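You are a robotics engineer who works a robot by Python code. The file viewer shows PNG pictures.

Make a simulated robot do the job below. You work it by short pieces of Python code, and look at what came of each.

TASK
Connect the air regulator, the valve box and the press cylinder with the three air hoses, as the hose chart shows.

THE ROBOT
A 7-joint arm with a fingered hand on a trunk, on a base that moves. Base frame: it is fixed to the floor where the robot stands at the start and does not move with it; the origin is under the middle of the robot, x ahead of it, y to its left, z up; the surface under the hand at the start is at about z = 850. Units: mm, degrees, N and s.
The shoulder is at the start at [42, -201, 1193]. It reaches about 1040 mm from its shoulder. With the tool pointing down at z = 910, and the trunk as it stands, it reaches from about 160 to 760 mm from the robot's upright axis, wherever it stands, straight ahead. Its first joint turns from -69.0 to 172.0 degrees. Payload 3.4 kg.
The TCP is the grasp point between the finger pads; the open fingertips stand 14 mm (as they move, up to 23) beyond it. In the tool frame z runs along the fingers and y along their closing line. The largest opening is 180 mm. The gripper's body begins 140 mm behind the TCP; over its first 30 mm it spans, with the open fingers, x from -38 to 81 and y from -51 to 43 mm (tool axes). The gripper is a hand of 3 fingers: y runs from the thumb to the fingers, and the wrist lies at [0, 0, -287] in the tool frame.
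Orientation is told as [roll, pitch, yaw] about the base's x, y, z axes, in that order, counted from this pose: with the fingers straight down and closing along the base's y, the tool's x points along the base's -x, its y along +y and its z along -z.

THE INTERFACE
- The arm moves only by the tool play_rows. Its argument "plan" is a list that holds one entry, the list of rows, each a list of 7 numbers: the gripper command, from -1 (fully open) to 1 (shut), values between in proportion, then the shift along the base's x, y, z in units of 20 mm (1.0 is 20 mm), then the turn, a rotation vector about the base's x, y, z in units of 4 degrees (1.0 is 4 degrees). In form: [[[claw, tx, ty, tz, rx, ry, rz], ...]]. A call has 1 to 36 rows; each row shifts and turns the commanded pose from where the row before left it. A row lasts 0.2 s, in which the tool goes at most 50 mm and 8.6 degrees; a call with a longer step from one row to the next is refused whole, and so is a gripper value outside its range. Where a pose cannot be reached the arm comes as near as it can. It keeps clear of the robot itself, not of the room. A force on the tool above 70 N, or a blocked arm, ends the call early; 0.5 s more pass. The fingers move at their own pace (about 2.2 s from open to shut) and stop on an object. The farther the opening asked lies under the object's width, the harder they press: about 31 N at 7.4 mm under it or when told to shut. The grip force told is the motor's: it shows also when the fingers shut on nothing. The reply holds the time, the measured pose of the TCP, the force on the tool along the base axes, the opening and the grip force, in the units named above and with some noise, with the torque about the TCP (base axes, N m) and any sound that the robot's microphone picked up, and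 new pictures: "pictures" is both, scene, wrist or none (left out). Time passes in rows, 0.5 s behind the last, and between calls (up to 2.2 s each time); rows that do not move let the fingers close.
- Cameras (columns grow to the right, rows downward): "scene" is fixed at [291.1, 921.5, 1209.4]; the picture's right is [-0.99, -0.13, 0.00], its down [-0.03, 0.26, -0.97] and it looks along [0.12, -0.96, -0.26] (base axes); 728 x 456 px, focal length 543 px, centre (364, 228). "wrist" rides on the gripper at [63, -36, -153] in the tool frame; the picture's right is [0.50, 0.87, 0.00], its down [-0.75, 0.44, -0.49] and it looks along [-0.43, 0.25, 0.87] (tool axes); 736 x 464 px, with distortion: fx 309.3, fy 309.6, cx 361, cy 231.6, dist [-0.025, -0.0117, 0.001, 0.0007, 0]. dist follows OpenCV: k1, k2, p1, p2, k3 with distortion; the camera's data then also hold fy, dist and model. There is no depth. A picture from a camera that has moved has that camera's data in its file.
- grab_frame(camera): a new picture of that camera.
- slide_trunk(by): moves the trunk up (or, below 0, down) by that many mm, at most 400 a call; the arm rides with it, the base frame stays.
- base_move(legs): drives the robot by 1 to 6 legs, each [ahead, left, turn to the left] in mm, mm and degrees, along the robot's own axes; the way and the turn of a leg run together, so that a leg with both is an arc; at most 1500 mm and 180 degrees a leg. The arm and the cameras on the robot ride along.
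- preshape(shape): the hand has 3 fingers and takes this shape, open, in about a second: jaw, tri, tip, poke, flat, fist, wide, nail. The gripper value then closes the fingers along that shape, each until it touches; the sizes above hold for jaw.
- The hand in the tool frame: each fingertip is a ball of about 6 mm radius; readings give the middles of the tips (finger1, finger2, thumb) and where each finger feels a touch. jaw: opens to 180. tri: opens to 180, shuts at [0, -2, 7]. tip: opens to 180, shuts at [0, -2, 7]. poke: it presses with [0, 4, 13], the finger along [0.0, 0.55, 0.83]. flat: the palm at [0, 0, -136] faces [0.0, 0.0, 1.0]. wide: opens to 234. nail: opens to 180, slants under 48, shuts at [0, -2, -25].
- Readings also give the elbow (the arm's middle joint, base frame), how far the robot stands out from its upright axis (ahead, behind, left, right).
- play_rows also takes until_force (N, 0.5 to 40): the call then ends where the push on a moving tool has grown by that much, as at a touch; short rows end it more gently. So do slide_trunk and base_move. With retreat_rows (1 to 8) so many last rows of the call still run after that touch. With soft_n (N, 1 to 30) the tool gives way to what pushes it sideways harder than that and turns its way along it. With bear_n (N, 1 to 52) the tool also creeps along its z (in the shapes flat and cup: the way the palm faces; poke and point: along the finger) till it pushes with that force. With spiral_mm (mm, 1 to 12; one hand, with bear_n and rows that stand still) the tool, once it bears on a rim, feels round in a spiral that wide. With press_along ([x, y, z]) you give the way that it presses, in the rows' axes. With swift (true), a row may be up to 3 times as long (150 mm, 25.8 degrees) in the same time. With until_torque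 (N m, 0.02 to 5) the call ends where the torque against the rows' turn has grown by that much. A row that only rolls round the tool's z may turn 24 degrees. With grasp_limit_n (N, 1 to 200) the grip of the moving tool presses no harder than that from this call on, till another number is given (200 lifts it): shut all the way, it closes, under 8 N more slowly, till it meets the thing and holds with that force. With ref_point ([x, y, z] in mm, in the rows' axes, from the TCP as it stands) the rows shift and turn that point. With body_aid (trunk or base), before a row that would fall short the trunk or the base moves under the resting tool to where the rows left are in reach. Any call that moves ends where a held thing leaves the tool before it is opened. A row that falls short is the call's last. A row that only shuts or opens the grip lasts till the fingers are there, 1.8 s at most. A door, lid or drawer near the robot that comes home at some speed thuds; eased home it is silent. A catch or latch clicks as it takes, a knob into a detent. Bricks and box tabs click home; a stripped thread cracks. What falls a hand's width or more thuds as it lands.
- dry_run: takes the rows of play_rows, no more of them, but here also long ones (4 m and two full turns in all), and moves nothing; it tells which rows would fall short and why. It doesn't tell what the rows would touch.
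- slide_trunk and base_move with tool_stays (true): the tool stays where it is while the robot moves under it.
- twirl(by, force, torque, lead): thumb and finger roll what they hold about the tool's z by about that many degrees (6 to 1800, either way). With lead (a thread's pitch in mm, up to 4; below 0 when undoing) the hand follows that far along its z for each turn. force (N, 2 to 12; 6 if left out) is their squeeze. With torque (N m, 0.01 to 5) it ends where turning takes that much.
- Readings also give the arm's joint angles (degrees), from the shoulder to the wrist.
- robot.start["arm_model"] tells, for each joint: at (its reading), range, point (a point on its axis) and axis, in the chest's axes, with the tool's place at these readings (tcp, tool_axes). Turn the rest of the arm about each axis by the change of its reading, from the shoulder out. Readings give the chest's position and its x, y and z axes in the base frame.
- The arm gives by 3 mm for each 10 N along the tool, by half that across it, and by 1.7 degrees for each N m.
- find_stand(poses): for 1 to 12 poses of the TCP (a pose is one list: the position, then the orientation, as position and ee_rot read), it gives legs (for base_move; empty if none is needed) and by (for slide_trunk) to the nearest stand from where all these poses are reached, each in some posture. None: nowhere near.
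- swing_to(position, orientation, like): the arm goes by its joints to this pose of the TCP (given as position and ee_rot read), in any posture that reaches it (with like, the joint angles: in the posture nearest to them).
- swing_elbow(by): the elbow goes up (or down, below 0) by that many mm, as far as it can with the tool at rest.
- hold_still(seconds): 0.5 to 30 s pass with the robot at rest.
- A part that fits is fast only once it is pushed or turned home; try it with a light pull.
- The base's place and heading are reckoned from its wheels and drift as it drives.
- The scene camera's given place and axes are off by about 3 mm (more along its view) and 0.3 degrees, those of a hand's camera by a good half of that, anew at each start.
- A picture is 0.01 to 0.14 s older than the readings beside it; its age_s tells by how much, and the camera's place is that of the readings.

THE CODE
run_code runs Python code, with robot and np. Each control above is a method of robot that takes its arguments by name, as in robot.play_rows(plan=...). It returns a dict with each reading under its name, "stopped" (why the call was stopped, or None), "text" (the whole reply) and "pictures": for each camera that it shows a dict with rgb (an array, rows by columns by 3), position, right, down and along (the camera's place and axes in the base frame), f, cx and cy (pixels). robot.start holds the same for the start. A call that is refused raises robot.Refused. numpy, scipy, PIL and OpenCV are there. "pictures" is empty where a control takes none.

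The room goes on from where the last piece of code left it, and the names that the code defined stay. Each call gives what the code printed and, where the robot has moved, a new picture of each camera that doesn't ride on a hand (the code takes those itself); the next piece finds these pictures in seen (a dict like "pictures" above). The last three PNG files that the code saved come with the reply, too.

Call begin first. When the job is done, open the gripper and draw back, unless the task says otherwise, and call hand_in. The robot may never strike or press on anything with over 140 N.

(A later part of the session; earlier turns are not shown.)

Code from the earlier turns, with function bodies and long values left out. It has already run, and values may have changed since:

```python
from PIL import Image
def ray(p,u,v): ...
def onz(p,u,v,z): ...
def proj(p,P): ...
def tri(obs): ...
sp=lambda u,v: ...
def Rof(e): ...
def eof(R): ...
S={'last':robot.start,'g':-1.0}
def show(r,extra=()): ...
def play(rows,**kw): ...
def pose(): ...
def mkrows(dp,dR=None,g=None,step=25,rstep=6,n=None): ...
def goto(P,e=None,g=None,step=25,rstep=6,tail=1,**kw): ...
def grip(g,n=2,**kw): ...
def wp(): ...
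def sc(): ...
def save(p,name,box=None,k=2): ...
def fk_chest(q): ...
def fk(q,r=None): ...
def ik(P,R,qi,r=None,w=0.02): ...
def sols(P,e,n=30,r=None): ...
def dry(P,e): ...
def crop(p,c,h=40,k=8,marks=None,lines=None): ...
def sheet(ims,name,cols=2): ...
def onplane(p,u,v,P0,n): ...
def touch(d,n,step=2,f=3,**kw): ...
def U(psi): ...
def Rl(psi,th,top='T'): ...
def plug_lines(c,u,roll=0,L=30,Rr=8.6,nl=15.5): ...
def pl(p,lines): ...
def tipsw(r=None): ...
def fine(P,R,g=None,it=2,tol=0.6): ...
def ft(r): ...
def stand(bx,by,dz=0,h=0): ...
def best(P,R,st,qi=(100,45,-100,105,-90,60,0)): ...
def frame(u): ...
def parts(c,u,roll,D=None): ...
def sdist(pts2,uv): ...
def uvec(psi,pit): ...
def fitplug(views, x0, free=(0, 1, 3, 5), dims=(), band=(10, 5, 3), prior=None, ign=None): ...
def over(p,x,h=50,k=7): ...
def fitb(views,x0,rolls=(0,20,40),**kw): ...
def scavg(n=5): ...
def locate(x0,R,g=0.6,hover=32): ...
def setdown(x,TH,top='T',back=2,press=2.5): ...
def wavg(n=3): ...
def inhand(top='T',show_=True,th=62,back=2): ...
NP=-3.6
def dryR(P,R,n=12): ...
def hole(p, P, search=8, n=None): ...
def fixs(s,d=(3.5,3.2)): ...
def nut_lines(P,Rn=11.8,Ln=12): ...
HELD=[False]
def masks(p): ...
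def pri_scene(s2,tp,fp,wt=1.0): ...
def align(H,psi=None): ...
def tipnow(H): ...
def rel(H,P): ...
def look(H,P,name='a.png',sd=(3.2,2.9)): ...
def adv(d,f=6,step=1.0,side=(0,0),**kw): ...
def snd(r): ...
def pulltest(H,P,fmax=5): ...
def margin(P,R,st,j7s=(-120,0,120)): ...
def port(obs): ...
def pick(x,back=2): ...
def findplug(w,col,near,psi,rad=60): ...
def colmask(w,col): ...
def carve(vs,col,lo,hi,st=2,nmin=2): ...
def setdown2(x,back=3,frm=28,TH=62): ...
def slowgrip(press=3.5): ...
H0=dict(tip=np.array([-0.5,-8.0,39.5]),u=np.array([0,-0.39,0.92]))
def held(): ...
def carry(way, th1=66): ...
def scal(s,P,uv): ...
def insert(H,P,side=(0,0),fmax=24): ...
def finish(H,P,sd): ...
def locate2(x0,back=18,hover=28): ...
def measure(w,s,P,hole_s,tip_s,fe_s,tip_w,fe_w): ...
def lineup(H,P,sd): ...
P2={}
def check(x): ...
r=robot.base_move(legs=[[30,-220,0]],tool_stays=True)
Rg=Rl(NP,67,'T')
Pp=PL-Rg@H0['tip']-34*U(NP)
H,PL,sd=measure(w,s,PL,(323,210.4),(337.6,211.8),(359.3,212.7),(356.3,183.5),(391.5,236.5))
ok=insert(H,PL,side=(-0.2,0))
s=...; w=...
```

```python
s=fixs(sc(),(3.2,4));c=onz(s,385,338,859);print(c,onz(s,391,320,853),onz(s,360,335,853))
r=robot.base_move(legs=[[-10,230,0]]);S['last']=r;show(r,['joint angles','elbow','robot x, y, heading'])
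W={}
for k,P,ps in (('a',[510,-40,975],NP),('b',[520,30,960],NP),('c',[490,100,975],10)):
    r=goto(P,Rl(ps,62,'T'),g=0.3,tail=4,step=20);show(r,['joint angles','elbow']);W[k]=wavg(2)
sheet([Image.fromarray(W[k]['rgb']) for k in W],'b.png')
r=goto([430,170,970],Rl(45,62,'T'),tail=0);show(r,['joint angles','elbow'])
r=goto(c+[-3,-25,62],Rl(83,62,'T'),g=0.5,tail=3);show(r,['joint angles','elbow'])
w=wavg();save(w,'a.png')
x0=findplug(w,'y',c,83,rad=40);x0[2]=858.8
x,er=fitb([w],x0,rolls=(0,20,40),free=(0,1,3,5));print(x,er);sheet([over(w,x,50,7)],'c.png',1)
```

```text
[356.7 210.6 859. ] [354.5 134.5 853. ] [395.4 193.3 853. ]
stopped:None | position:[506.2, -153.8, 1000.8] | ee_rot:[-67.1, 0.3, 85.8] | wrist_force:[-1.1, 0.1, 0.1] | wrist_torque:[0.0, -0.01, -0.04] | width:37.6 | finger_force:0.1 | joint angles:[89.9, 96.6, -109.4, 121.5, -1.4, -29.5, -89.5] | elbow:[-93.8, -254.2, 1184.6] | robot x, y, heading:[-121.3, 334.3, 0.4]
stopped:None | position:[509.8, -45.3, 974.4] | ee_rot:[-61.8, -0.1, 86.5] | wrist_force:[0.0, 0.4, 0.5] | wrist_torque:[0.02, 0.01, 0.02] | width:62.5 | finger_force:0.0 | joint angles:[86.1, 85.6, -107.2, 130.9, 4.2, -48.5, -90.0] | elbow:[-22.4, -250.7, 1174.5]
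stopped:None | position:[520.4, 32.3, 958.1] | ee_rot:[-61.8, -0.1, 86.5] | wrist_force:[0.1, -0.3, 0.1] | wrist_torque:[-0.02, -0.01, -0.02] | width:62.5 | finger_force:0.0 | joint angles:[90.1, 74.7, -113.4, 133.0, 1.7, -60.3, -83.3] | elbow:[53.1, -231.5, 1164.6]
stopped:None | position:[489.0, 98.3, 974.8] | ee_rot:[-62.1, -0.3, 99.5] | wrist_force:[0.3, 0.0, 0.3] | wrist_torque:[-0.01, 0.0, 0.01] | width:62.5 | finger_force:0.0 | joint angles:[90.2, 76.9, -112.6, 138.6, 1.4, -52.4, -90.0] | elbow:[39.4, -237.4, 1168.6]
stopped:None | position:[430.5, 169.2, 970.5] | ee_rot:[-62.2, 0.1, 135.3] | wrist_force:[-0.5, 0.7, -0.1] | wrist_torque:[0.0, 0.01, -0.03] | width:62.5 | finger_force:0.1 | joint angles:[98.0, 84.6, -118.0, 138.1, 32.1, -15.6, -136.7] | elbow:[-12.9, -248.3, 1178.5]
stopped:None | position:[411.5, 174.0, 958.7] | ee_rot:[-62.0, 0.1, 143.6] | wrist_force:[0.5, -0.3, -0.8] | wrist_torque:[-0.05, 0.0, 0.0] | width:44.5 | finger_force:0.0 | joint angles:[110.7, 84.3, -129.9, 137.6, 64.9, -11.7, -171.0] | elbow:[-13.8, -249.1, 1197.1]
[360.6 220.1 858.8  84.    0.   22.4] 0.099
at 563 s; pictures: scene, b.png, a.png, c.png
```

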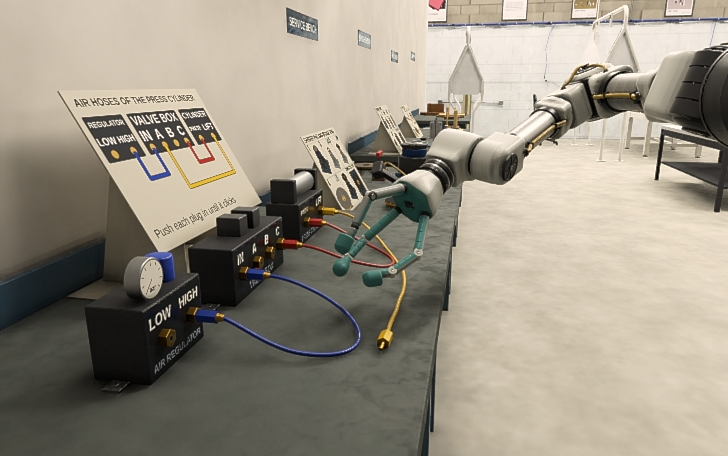

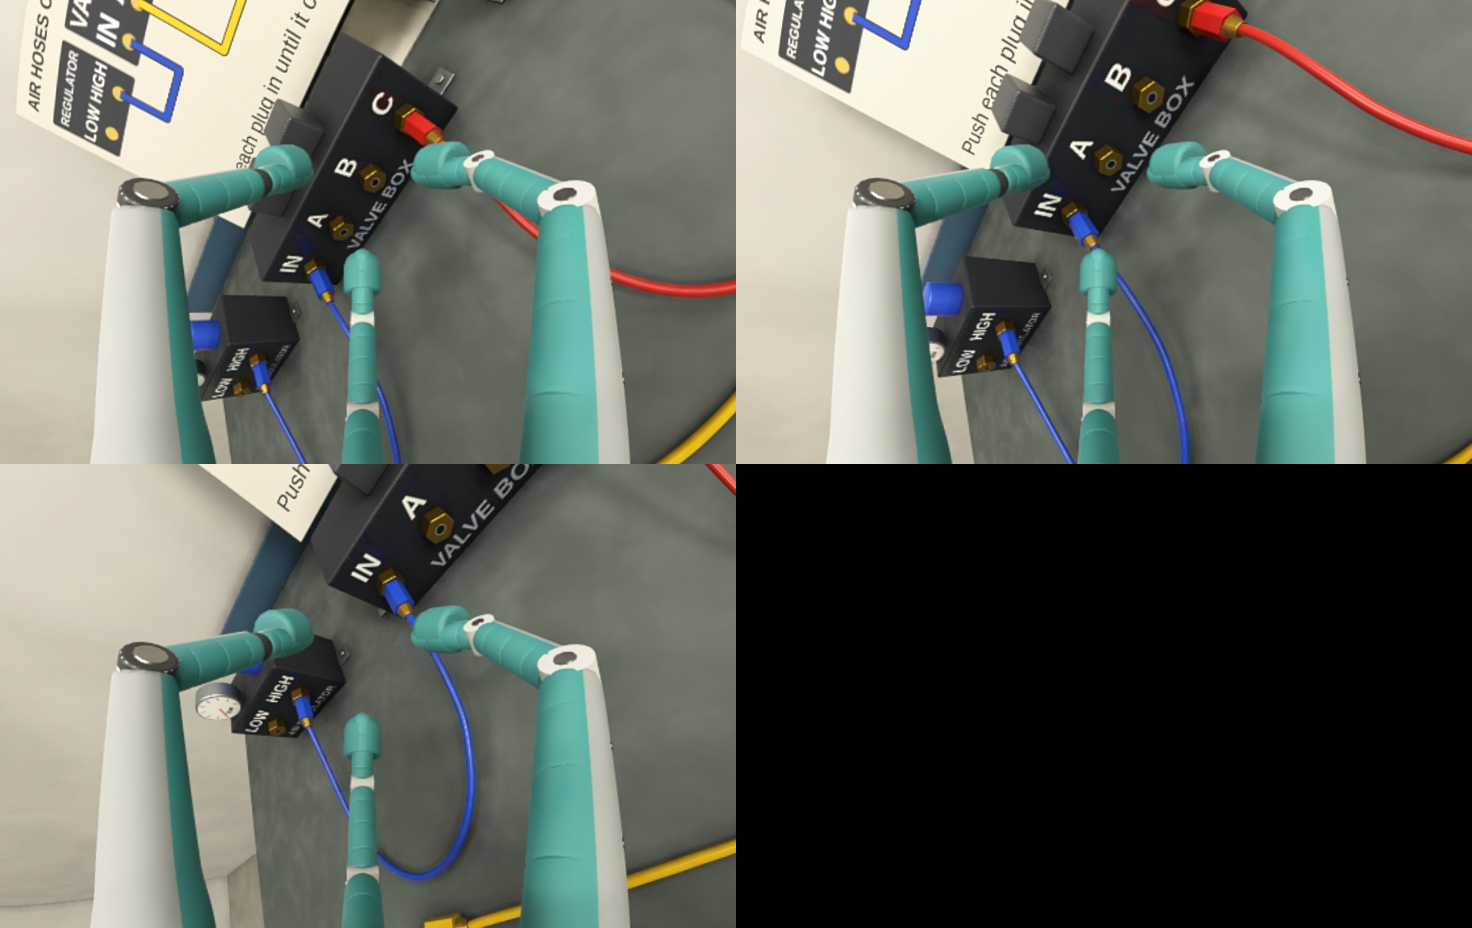

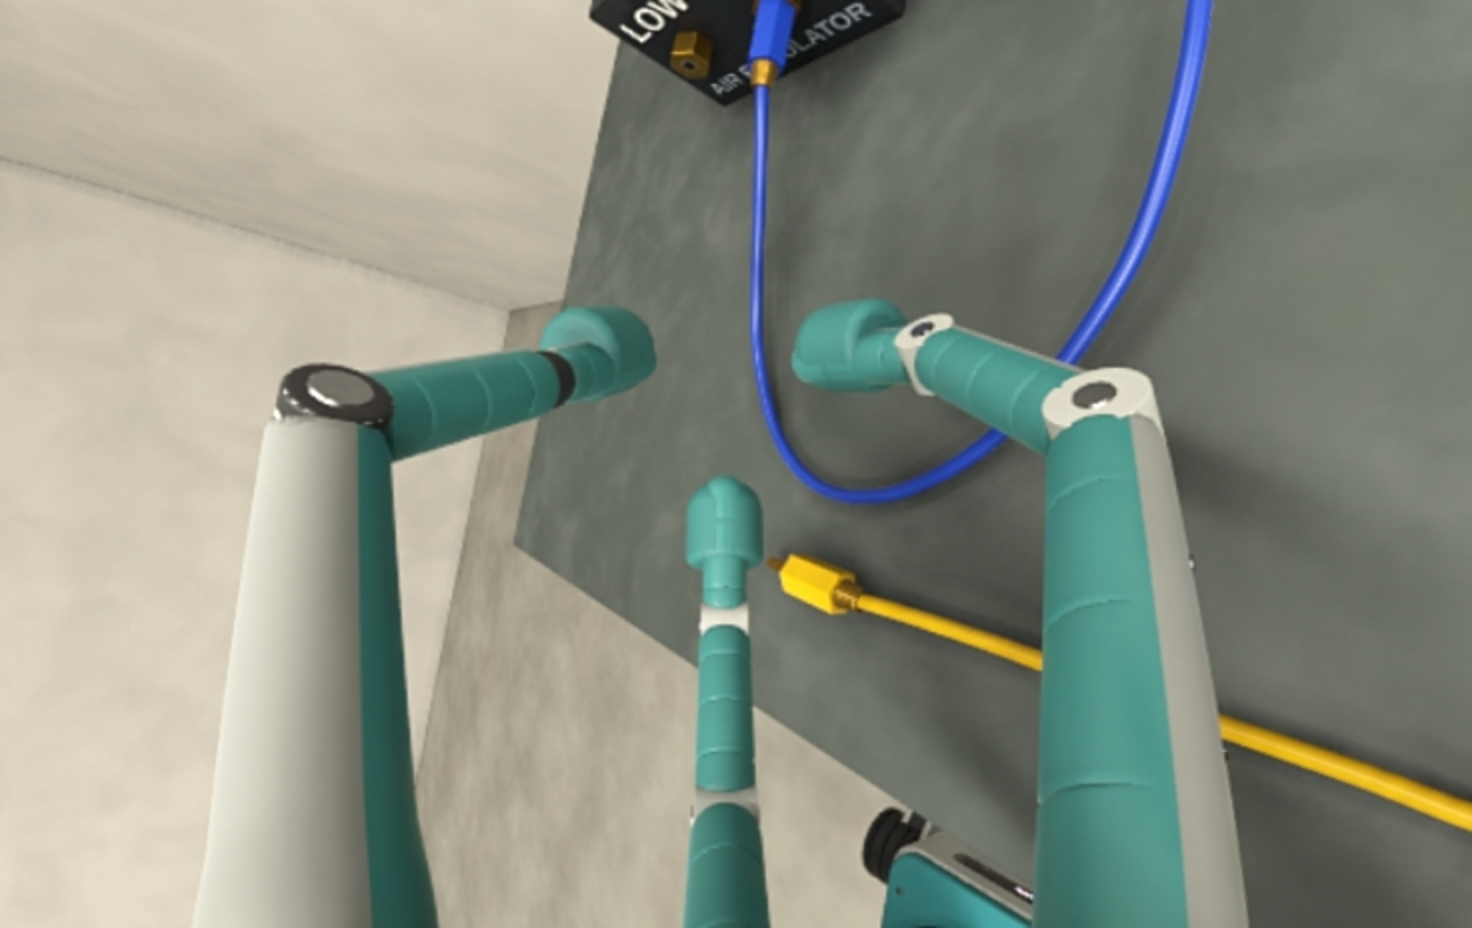

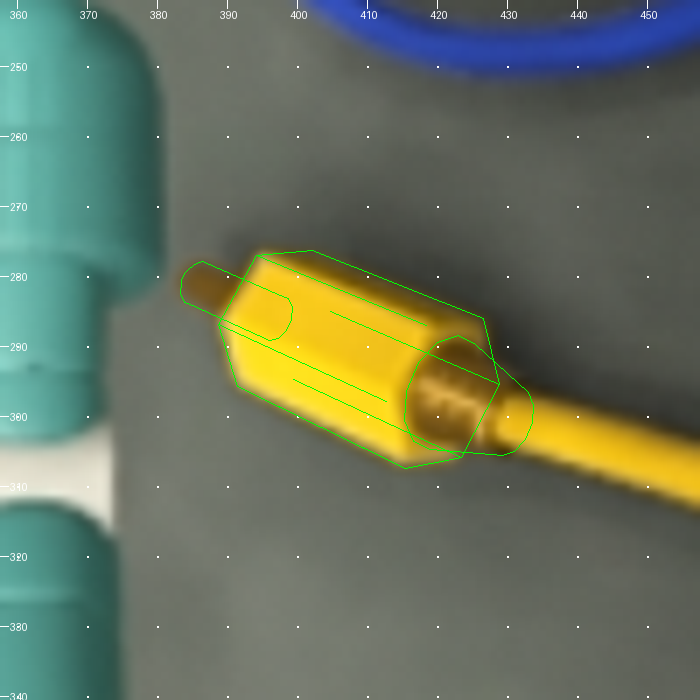

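```python
PA,res=port([(W['a'],343,231),(W['b'],375,163),(W['c'],440,65)]);print(PA,res)
r=goto([410,175,950],Rl(32,62,'T'),tail=0);show(r,['joint angles','elbow'])
r=goto([400,180,918],Rl(32,64,'T'),tail=0);show(r,['joint angles','elbow'])
for ps,P in ((42,[390,185,918]),(55,[378,190,918]),(70,[366,195,918]),(84,[358,198,915])):
    r=goto(P,Rl(ps,63,'T'),rstep=4,tail=0);show(r,['joint angles','elbow'])
    if 'out of reach' in r['text']: print('short');break
```

```text
[605.5  27.  897.9] [0.2 0.9 0.8]
stopped:None | position:[410.0, 177.2, 948.3] | ee_rot:[-62.0, 0.2, 122.1] | wrist_force:[0.4, 0.2, 0.0] | wrist_torque:[0.0, -0.01, 0.01] | width:44.6 | finger_force:0.2 | joint angles:[77.7, 81.9, -109.8, 140.7, -8.9, -31.3, -98.4] | elbow:[-3.4, -244.4, 1166.6]
stopped:None | position:[401.1, 180.3, 919.8] | ee_rot:[-64.3, 0.1, 121.9] | wrist_force:[0.0, -0.2, 0.1] | wrist_torque:[-0.01, 0.02, 0.01] | width:44.6 | finger_force:0.0 | joint angles:[69.8, 81.1, -108.7, 136.5, -26.7, -29.5, -85.3] | elbow:[-3.4, -243.2, 1151.0]
stopped:None | position:[390.7, 184.8, 918.2] | ee_rot:[-63.0, -0.1, 132.0] | wrist_force:[0.1, 0.4, 0.1] | wrist_torque:[0.01, -0.02, -0.01] | width:44.6 | finger_force:0.1 | joint angles:[72.1, 83.8, -108.1, 132.8, -24.0, -13.5, -90.5] | elbow:[-16.8, -247.9, 1163.7]
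stopped:None | position:[378.2, 189.9, 917.2] | ee_rot:[-63.1, 0.2, 145.0] | wrist_force:[0.0, -0.3, -0.3] | wrist_torque:[-0.04, 0.0, -0.02] | width:44.6 | finger_force:0.1 | joint angles:[70.4, 84.3, -102.6, 125.6, -27.3, 6.2, -91.1] | elbow:[-22.2, -246.0, 1166.6]
stopped:None | position:[366.1, 194.4, 917.5] | ee_rot:[-63.0, -0.3, 160.1] | wrist_force:[-0.1, 0.5, -0.1] | wrist_torque:[-0.02, -0.01, -0.02] | width:44.6 | finger_force:0.0 | joint angles:[71.9, 81.3, -99.9, 116.4, -27.4, 26.8, -94.8] | elbow:[1.9, -244.7, 1158.3]
stopped:None | position:[358.5, 197.3, 916.1] | ee_rot:[-62.7, 0.2, 173.9] | wrist_force:[-0.2, -0.4, -0.2] | wrist_torque:[0.03, 0.03, -0.01] | width:44.6 | finger_force:0.1 | joint angles:[73.6, 75.9, -98.4, 106.8, -28.2, 43.8, -98.9] | elbow:[35.7, -233.0, 1150.3]
at 572 s; pictures: scene
```

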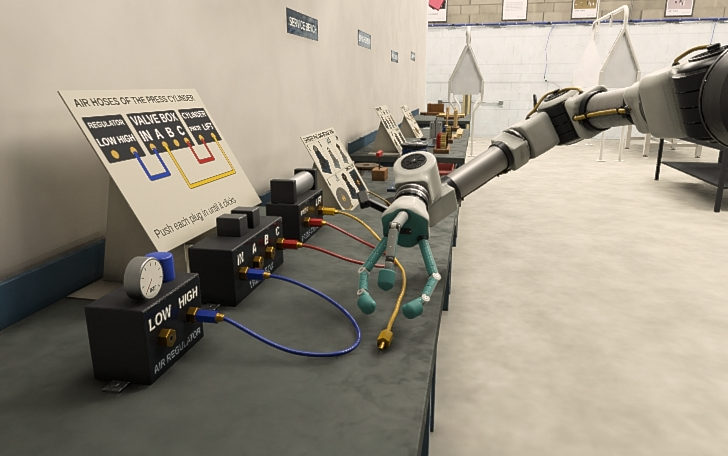

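```python
x,w1=locate2(x)
r=setdown2(x,back=3.5,frm=0);show(r,['joint angles','elbow']);print(tipsw())
x[5]=25
x,w=check(x);sheet([over(w,x,50,7)],'b.png',1);save(w,'a.png')
```

```text
stopped:None | position:[359.5, 198.6, 895.2] | ee_rot:[-61.8, 0.1, 173.9] | wrist_force:[-0.2, 0.4, 1.1] | wrist_torque:[-0.01, -0.01, 0.0] | width:44.6 | finger_force:0.0 | joint angles:[71.7, 74.9, -98.5, 105.7, -28.6, 42.8, -100.3] | elbow:[39.8, -229.8, 1145.7]
[361.1 219.3 858.8  83.9   0.   30. ] 0.1
  tips [[19.1, 10.4, 6.9], [-18.7, 10.0, 7.4], [0.3, -23.3, 7.4]] touch [[25.5, 19.2, 6.9], [-25.8, 19.5, 7.2], None] w 32.7 ff 0.0 F [1.0, 0.6, 2.4] pos [360.5, 213.3, 870.4] stopped in row 9: the force on the tool changed by as much as was asked; the commanded pose now lies on the row's line, as far along as the tool got
stopped:stopped in row 9: the force on the tool changed by as much as was asked; the commanded pose now lies on the row's line, as far along as the tool got | position:[360.5, 213.3, 870.4] | ee_rot:[-62.1, 0.1, 173.9] | wrist_force:[1.0, 0.6, 2.4] | wrist_torque:[0.0, 0.01, 0.03] | width:32.7 | finger_force:0.0 | joint angles:[70.5, 71.9, -101.0, 104.4, -26.5, 39.8, -103.8] | elbow:[51.4, -226.9, 1133.5]
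[[379.6 212.5 858. ]
 [342.1 217.1 858.1]
 [362.6 230.6 887.5]]
plug [360.7 218.1 858.8  83.8   0.   25. ] 0.122 centre from side fingers: ahead 3.3 left 0.5 hand heading 83.8
at 579 s; pictures: scene, b.png, a.png
```

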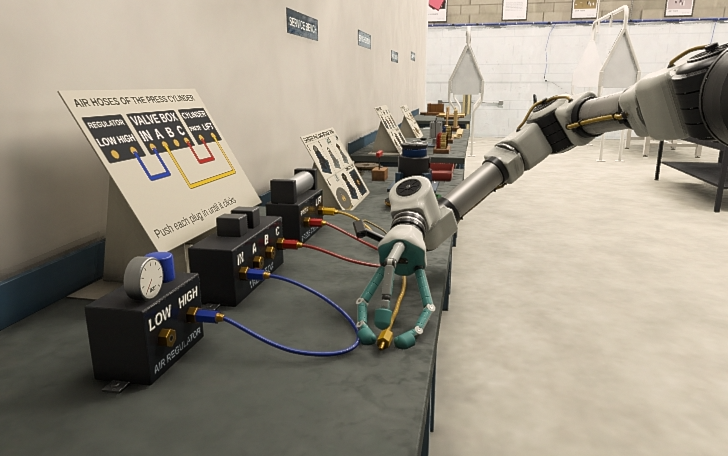

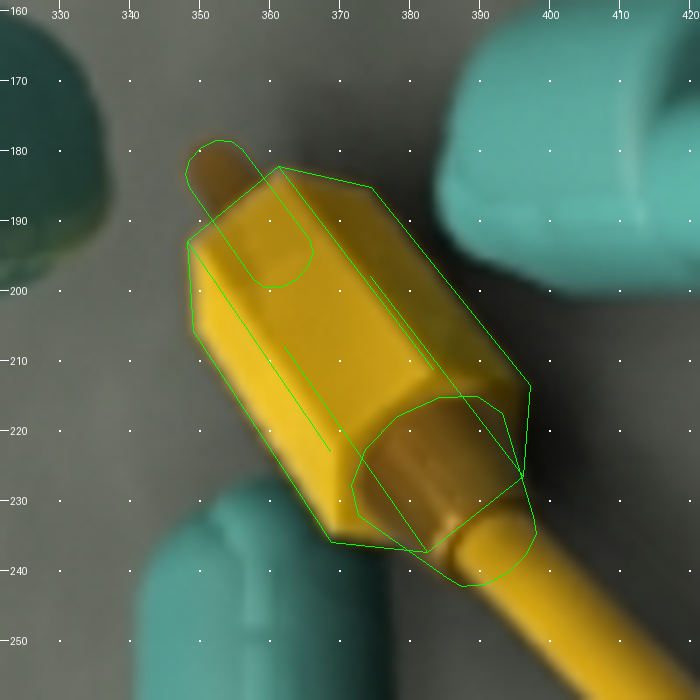

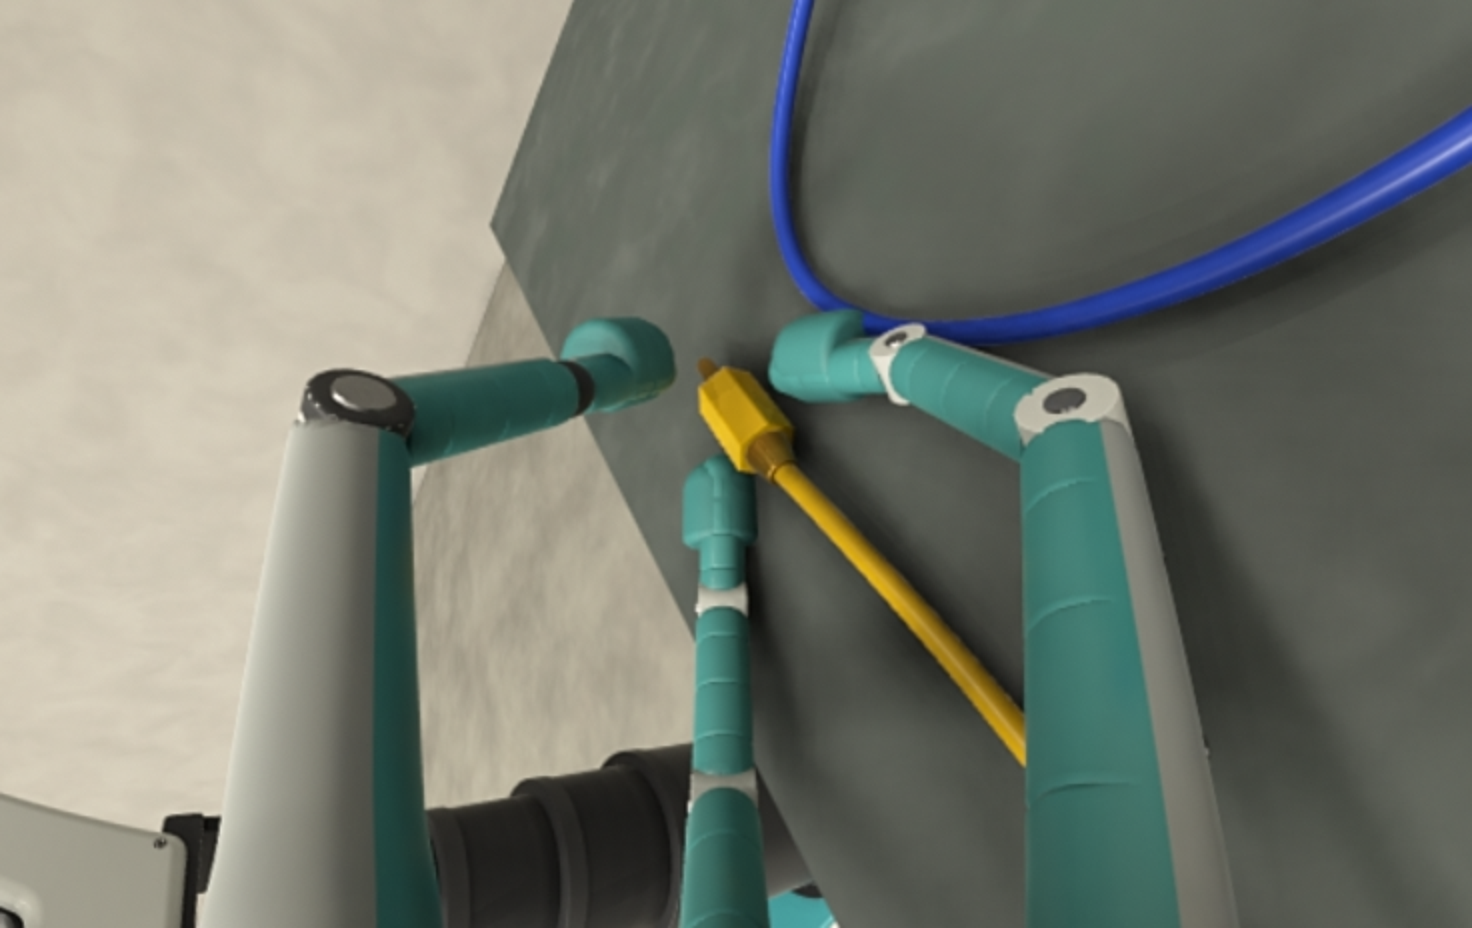

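```python
ok=slowgrip();print(ok)
PA[2]=899.5
Rg=Rl(NP,67,'T');Pp=PA-Rg@H0['tip']-34*U(NP);print(Pp)
if ok:
    p,R=pose()
    ok=carry([(p+[0,-6,42],82,62),([385,170,922],65,63),([420,120,924],43,64),([460,70,925],22,65),([500,38,918],4,66),(Pp,NP,67)])
    w=wavg();s=fixs(scavg(8),(3.2,3.5));ft(S['last'])
    sheet([crop(w,(350,185),55,7),crop(s,proj(s,pose()[0]+[35,0,-8])[0],35,11,marks=proj(s,[PA]))],'b.png')
```

```text
tips [[16.7, 8.5, 6.9], [-15.9, 8.0, 6.6], [-0.1, -21.5, 7.7]] touch [[22.8, 16.4, 6.3], [-22.8, 16.0, 7.0], None] w 24.1 ff 0.0 F [-0.2, -1.1, 5.2] pos [359.8, 215.0, 867.3] 
4 [858.5 859.2 873.6]
  tips [[13.4, 6.0, 7.3], [-14.4, 5.0, 7.5], [0.5, -10.8, 6.7]] touch [[9.1, 6.4, 7.6], [-11.7, 5.5, 6.9], [-1.2, -8.2, 8.1]] w 13.9 ff 3.8 F [-0.4, -0.5, 2.6] pos [359.9, 215.1, 867.2] 
8 [858.4 859.1 873.3]
  tips [[13.4, 6.0, 7.3], [-14.4, 5.0, 7.5], [0.1, -10.1, 5.7]] touch [[9.1, 4.8, 7.0], [-10.5, 4.9, 6.7], [-1.4, -6.7, 7.3]] w 14.2 ff 8.6 F [0.7, 1.0, 2.6] pos [359.9, 215.2, 867.1] 
13 [859.8 859.4 873.6]
  tips [[11.7, 5.2, 6.5], [-14.4, 5.0, 7.5], [0.1, -10.1, 5.7]] touch [[9.1, 5.3, 6.1], [-10.1, 4.9, 7.2], [0.1, -7.1, 7.9]] w 14.3 ff 12.9 F [0.7, 0.6, 2.7] pos [359.9, 215.2, 867.4] 
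20 [860.6 860.3 874. ]
  tips [[11.7, 5.2, 6.5], [-14.0, 5.0, 7.4], [0.1, -9.5, 5.4]] touch [[9.0, 5.0, 5.6], [-9.7, 5.3, 7.0], [0.1, -6.8, 6.7]] w 14.3 ff 19.6 F [0.0, 1.0, 3.4] pos [360.6, 215.6, 868.2] 
  tips [[11.7, 5.4, 7.3], [-12.7, 5.5, 7.2], [-0.9, -7.1, 4.8]] touch [[8.7, 6.0, 7.2], [-10.4, 6.3, 6.4], [-0.5, -4.0, 7.0]] w 13.7 ff 19.6 F [0.8, 0.2, -0.6] pos [360.4, 214.2, 872.3] 
  tips [[11.7, 6.8, 7.3], [-13.3, 6.7, 7.0], [0.0, -7.0, 5.8]] touch [[9.1, 6.3, 6.7], [-9.4, 6.4, 7.1], [0.3, -3.9, 6.6]] w 12.2 ff 20.0 F [0.5, 0.6, -1.0] pos [360.5, 214.3, 872.4] 
True
[532.1  31.1 907.6]
stopped:None | position:[362.8, 207.3, 913.7] | ee_rot:[-61.9, -0.1, 172.4] | wrist_force:[-1.1, -0.4, -0.1] | wrist_torque:[-0.01, 0.0, -0.01] | width:12.6 | finger_force:19.9 | joint angles:[74.2, 75.2, -99.2, 108.0, -29.7, 40.6, -96.3] | elbow:[38.4, -232.4, 1151.3]
stopped:None | position:[383.5, 170.0, 923.2] | ee_rot:[-63.0, 0.0, 154.7] | wrist_force:[0.3, 0.2, 0.1] | wrist_torque:[0.02, -0.02, 0.0] | width:12.1 | finger_force:20.2 | joint angles:[69.7, 83.4, -97.6, 116.5, -25.6, 23.8, -94.9] | elbow:[-13.7, -243.9, 1164.1]
stopped:None | position:[418.2, 122.7, 922.5] | ee_rot:[-64.1, 0.4, 133.5] | wrist_force:[0.2, -0.1, -0.1] | wrist_torque:[-0.01, -0.01, -0.01] | width:11.6 | finger_force:19.8 | joint angles:[57.5, 91.0, -85.9, 131.1, 0.6, -2.5, -113.3] | elbow:[-50.6, -252.4, 1157.6]
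stopped:None | position:[460.8, 68.4, 927.2] | ee_rot:[-64.8, -0.1, 111.5] | wrist_force:[-0.2, 1.0, -0.2] | wrist_torque:[0.03, 0.0, -0.01] | width:11.5 | finger_force:20.3 | joint angles:[65.3, 88.9, -94.1, 131.7, -16.8, -24.6, -86.5] | elbow:[-39.2, -252.2, 1149.7]
stopped:None | position:[500.6, 39.6, 917.7] | ee_rot:[-66.1, -0.4, 94.0] | wrist_force:[-0.4, 0.3, -0.7] | wrist_torque:[0.03, 0.02, 0.0] | width:11.3 | finger_force:20.0 | joint angles:[64.1, 80.2, -93.8, 131.3, -14.8, -48.6, -81.6] | elbow:[6.9, -243.1, 1120.9]
stopped:None | position:[531.3, 29.1, 907.6] | ee_rot:[-66.9, 0.3, 86.5] | wrist_force:[0.3, 0.2, -0.6] | wrist_torque:[-0.03, 0.01, 0.01] | width:11.3 | finger_force:20.2 | joint angles:[64.2, 73.1, -92.9, 127.2, -12.6, -58.6, -80.8] | elbow:[46.3, -226.9, 1097.9]
  tips [[11.7, 6.8, 7.3], [-13.3, 6.7, 7.0], [0.0, -7.0, 5.8]] touch [[8.7, 6.2, 6.4], [-9.9, 7.5, 6.8], [-0.6, -3.2, 7.2]] w 11.3 ff 20.2 F [0.3, 0.2, -0.6] pos [531.3, 29.1, 907.6]
at 608 s; pictures: scene, a.png, b.png
```

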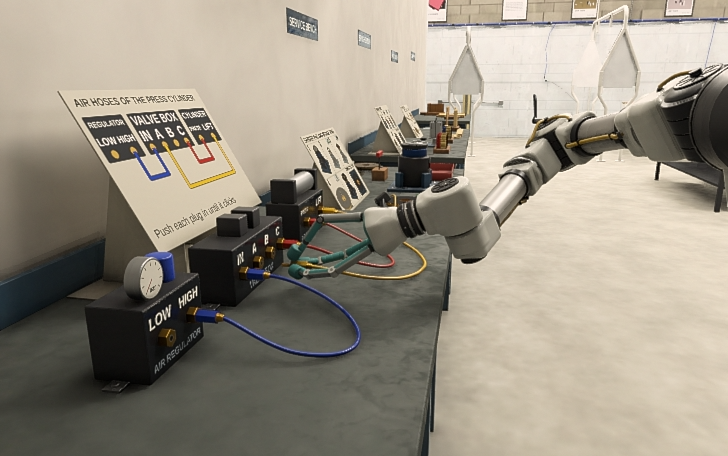

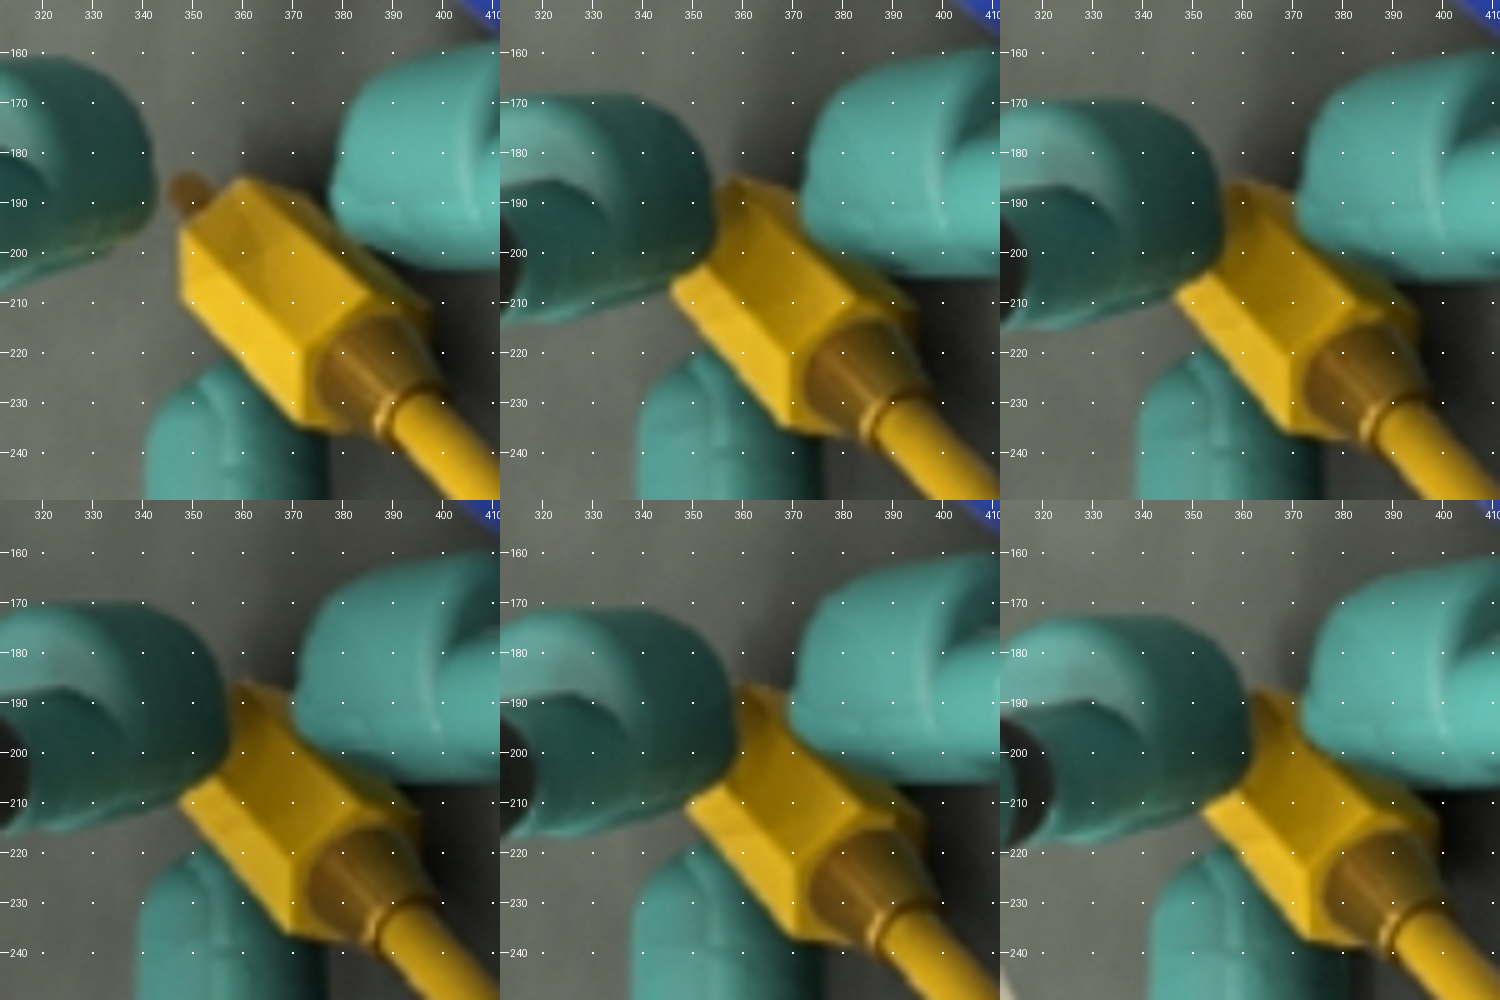

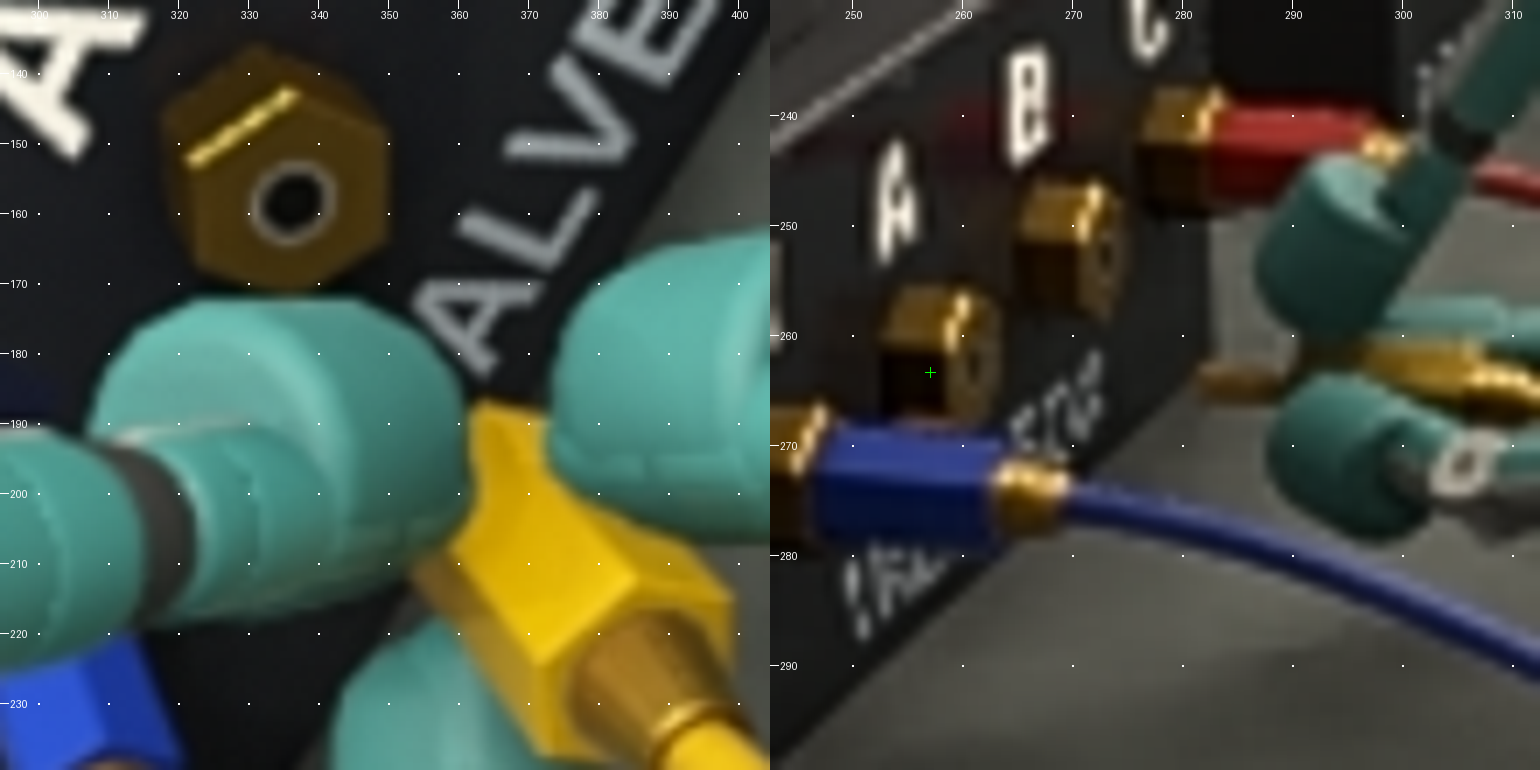

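```python
H,PA,sd=measure(w,s,PA,(261.0,262.4),(281.4,264.2),(311.8,265.7),(351,189.5),(393.5,235));print(H,sd)
p,R=pose();s2=fixs(s,sd);u=R@H['u'];t=tipnow(H)
x=np.r_[t-30.3*u,np.degrees(np.arctan2(u[1],u[0])),np.degrees(np.arcsin(u[2])),25]
HELD[0]=True;y,er=fitb([w],x,rolls=(15,30),free=range(6),prior=pri_scene(s2,(281.4,264.2),(311.8,265.7),2),band=(6,4,3));HELD[0]=False
print(x,y,er,y[:3]+30.3*uvec(y[3],y[4]),t)
sheet([over(w,x,45,8),over(w,y,45,8)],'a.png')
```

```text
hole [336.4 158.6] 31.3 shift [ 0.1  0.8 -1. ]
tri [566.4  32.9 898.7] [0.2 0.2] [512.   29.4 896.9] [0. 0.] len 54.6 yaw 3.7 pitch 1.9 tool [-6.  -5.5 35.5] [  0.8  17.4 -13.5]
{'tip': array([-6. , -5.5, 35.5]), 'u': array([-0.1, -0.4,  0.9])} (np.float64(7.234803638477871), np.float64(1.8247061925442267))
[536.2  31.  897.7   3.7   1.9  25. ] [535.8  29.9 897.   -0.    1.   19.2] 0.159 [566.1  29.9 897.5] [566.4  32.9 898.7]
at 608 s; pictures: a.png
```

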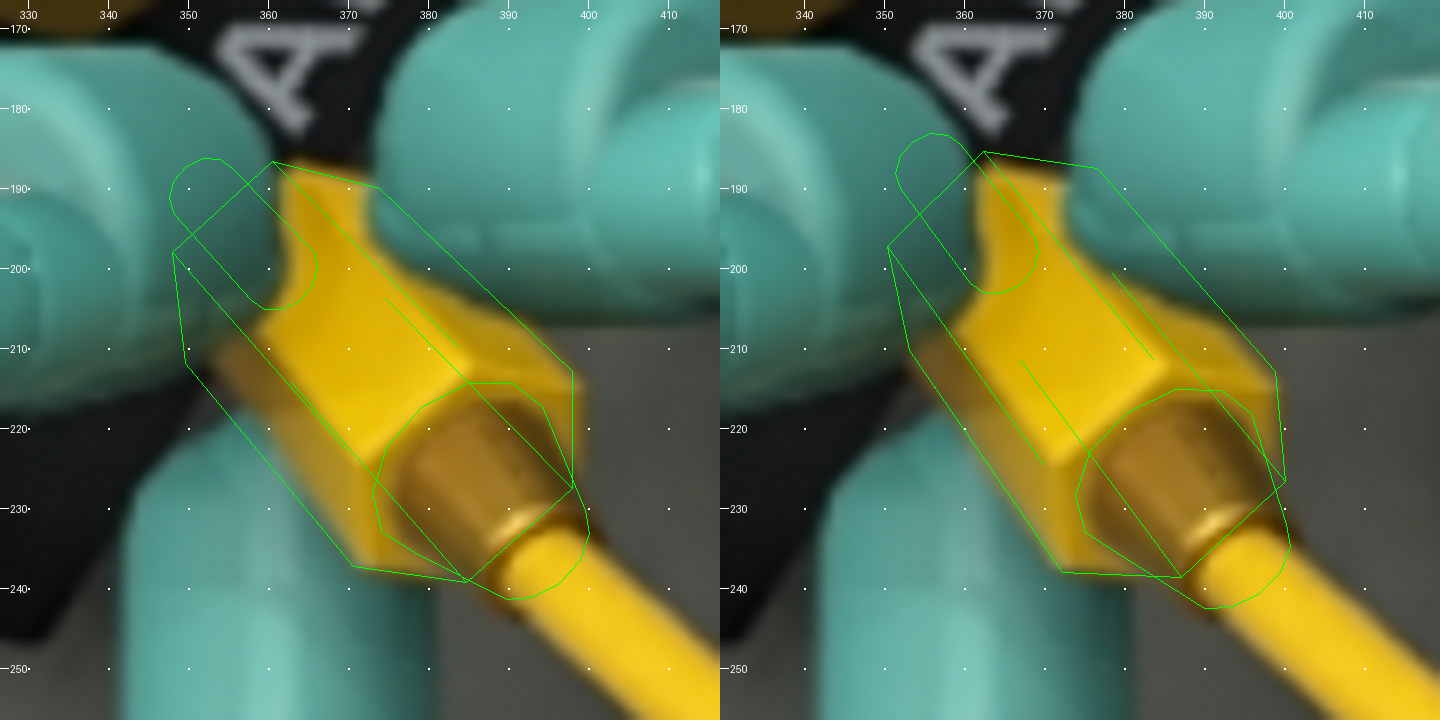

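```python
H=dict(tip=R.T@(np.array([566.2,31.2,898.1])-p),u=R.T@uvec(1.4,1.4))
w,s=lineup(H,PA,sd)
save(w,'b.png')
```

```text
[-65.5   0.4  81.5]
  tips [[11.7, 6.8, 7.3], [-13.3, 6.7, 7.0], [0.0, -7.0, 5.8]] touch [[8.9, 6.9, 7.8], [-9.4, 7.5, 6.8], [-0.1, -2.7, 7.5]] w 11.3 ff 20.1 F [0.0, 0.8, -1.0] pos [561.4, 28.5, 908.9] 
[-9.4 -0.7  0. ]
stopped:None | position:[561.4, 28.5, 908.9] | ee_rot:[-65.4, 0.1, 81.7] | wrist_force:[0.0, 0.8, -1.0] | wrist_torque:[-0.03, -0.03, 0.04] | width:11.3 | finger_force:20.1 | joint angles:[64.4, 66.4, -92.1, 121.6, -7.8, -63.5, -81.5] | elbow:[83.7, -203.9, 1096.0]
at 611 s; pictures: scene, a.png, b.png
```

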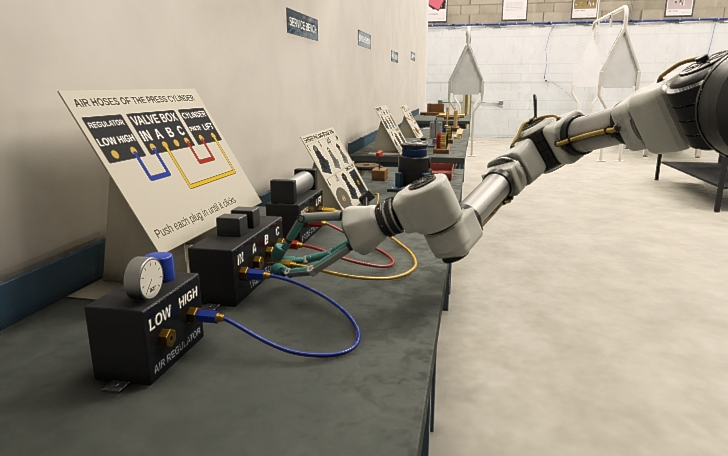

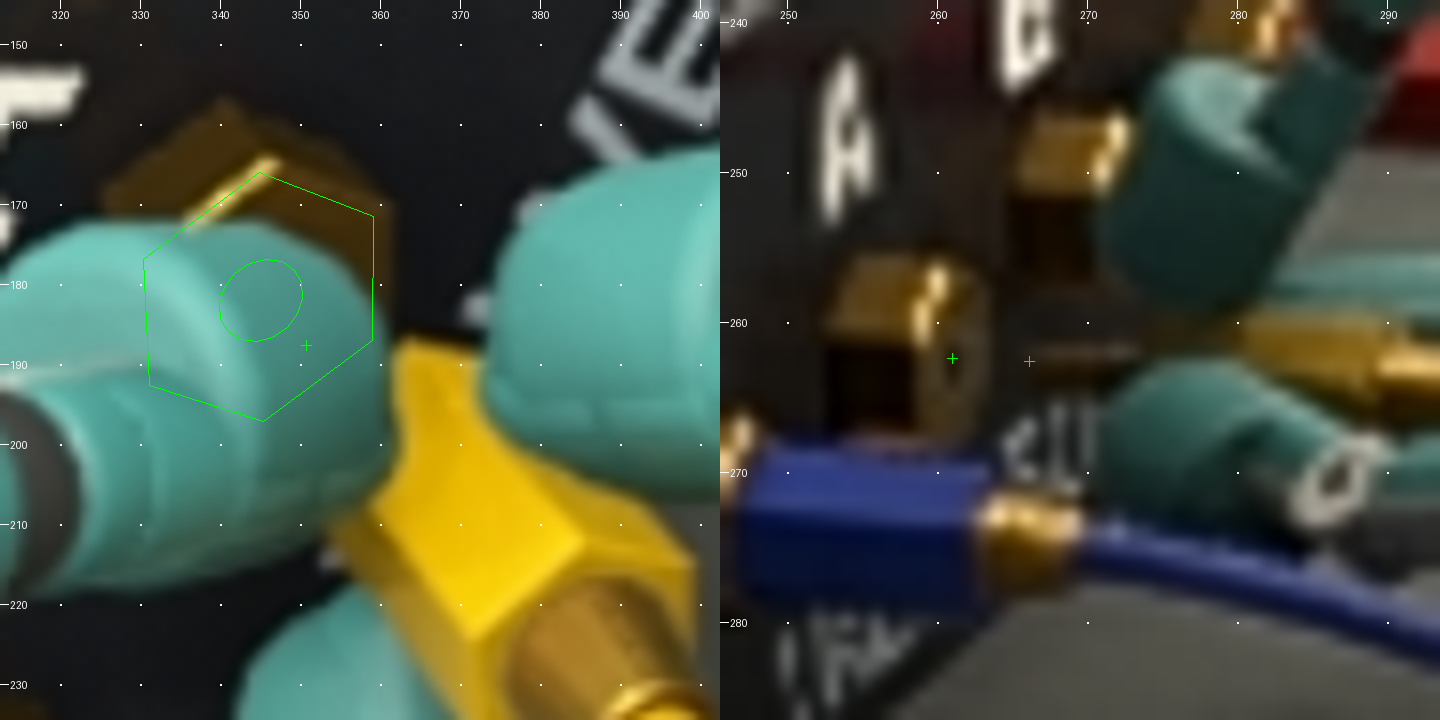

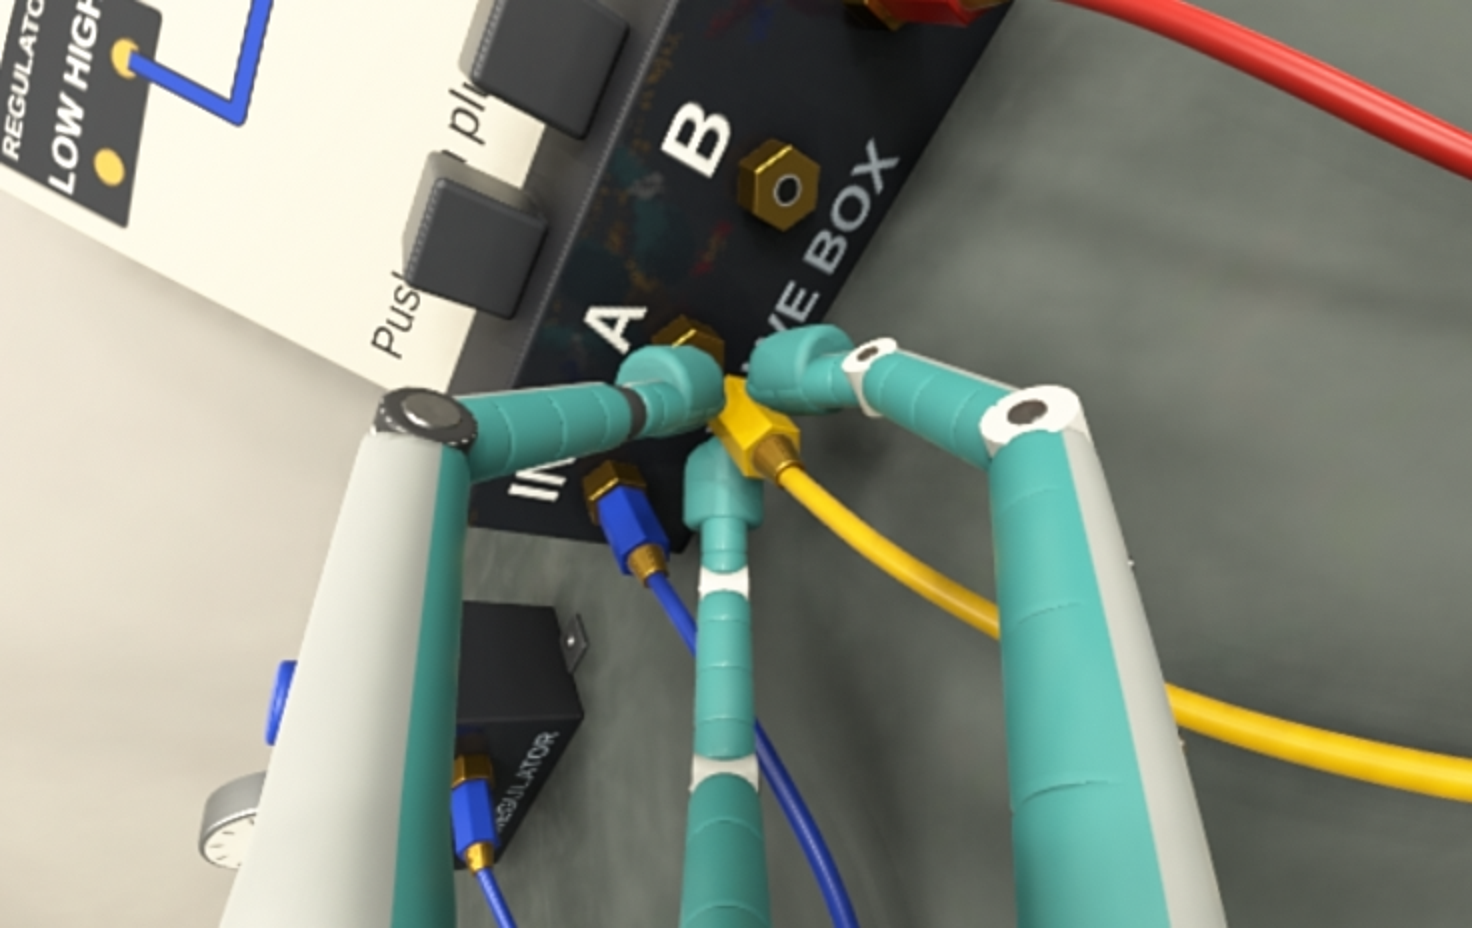

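```python
ok=insert(H,PA,side=(0,0.3));print(ok);show(S['last'],['joint angles','elbow']);ft(S['last'])
w,s=look(H,PA,sd=sd)
```

```text
[-3.7  0.2  1.2] [-0.1, -0.5, -0.4] None
[ 5.8  0.1 -0.5] [-4.4, 1.0, 0.9] None
[ 8.1 -0.  -0.4] [-2.6  1.8  1. ] 11.3 [] 
[ 9.6 -0.5  0.6] [-2.5  2.3  1.2] 11.3 [] 
[11.2 -0.4 -0.3] [-4.7  2.4  1.2] 11.3 [] 
[12.5 -0.2  0.6] [-8.3  2.6  1.1] 11.3 [] 
[14.4 -0.6 -0.1] [-12.8   2.8   2.7] 11.3 [] 
[17.5  1.4  0.6] [-11.9   4.1   3.9] 12.1 ['heard: snap'] 
True
stopped:None | position:[588.4, 28.8, 909.5] | ee_rot:[-65.3, 0.1, 81.9] | wrist_force:[-11.9, 4.1, 3.9] | wrist_torque:[0.03, 0.06, 0.01] | width:12.1 | finger_force:20.0 | joint angles:[65.5, 64.2, -91.1, 117.0, -5.5, -60.7, -83.0] | elbow:[94.6, -198.9, 1093.3]
  tips [[11.7, 6.8, 7.3], [-13.1, 8.2, 7.3], [0.0, -6.3, 6.3]] touch [[9.4, 6.6, 6.9], [-10.0, 7.8, 7.4], [-0.1, -2.5, 7.8]] w 12.1 ff 20.0 F [-11.9, 4.1, 3.9] pos [588.4, 28.8, 909.5]
at 620 s; pictures: scene, a.png
```

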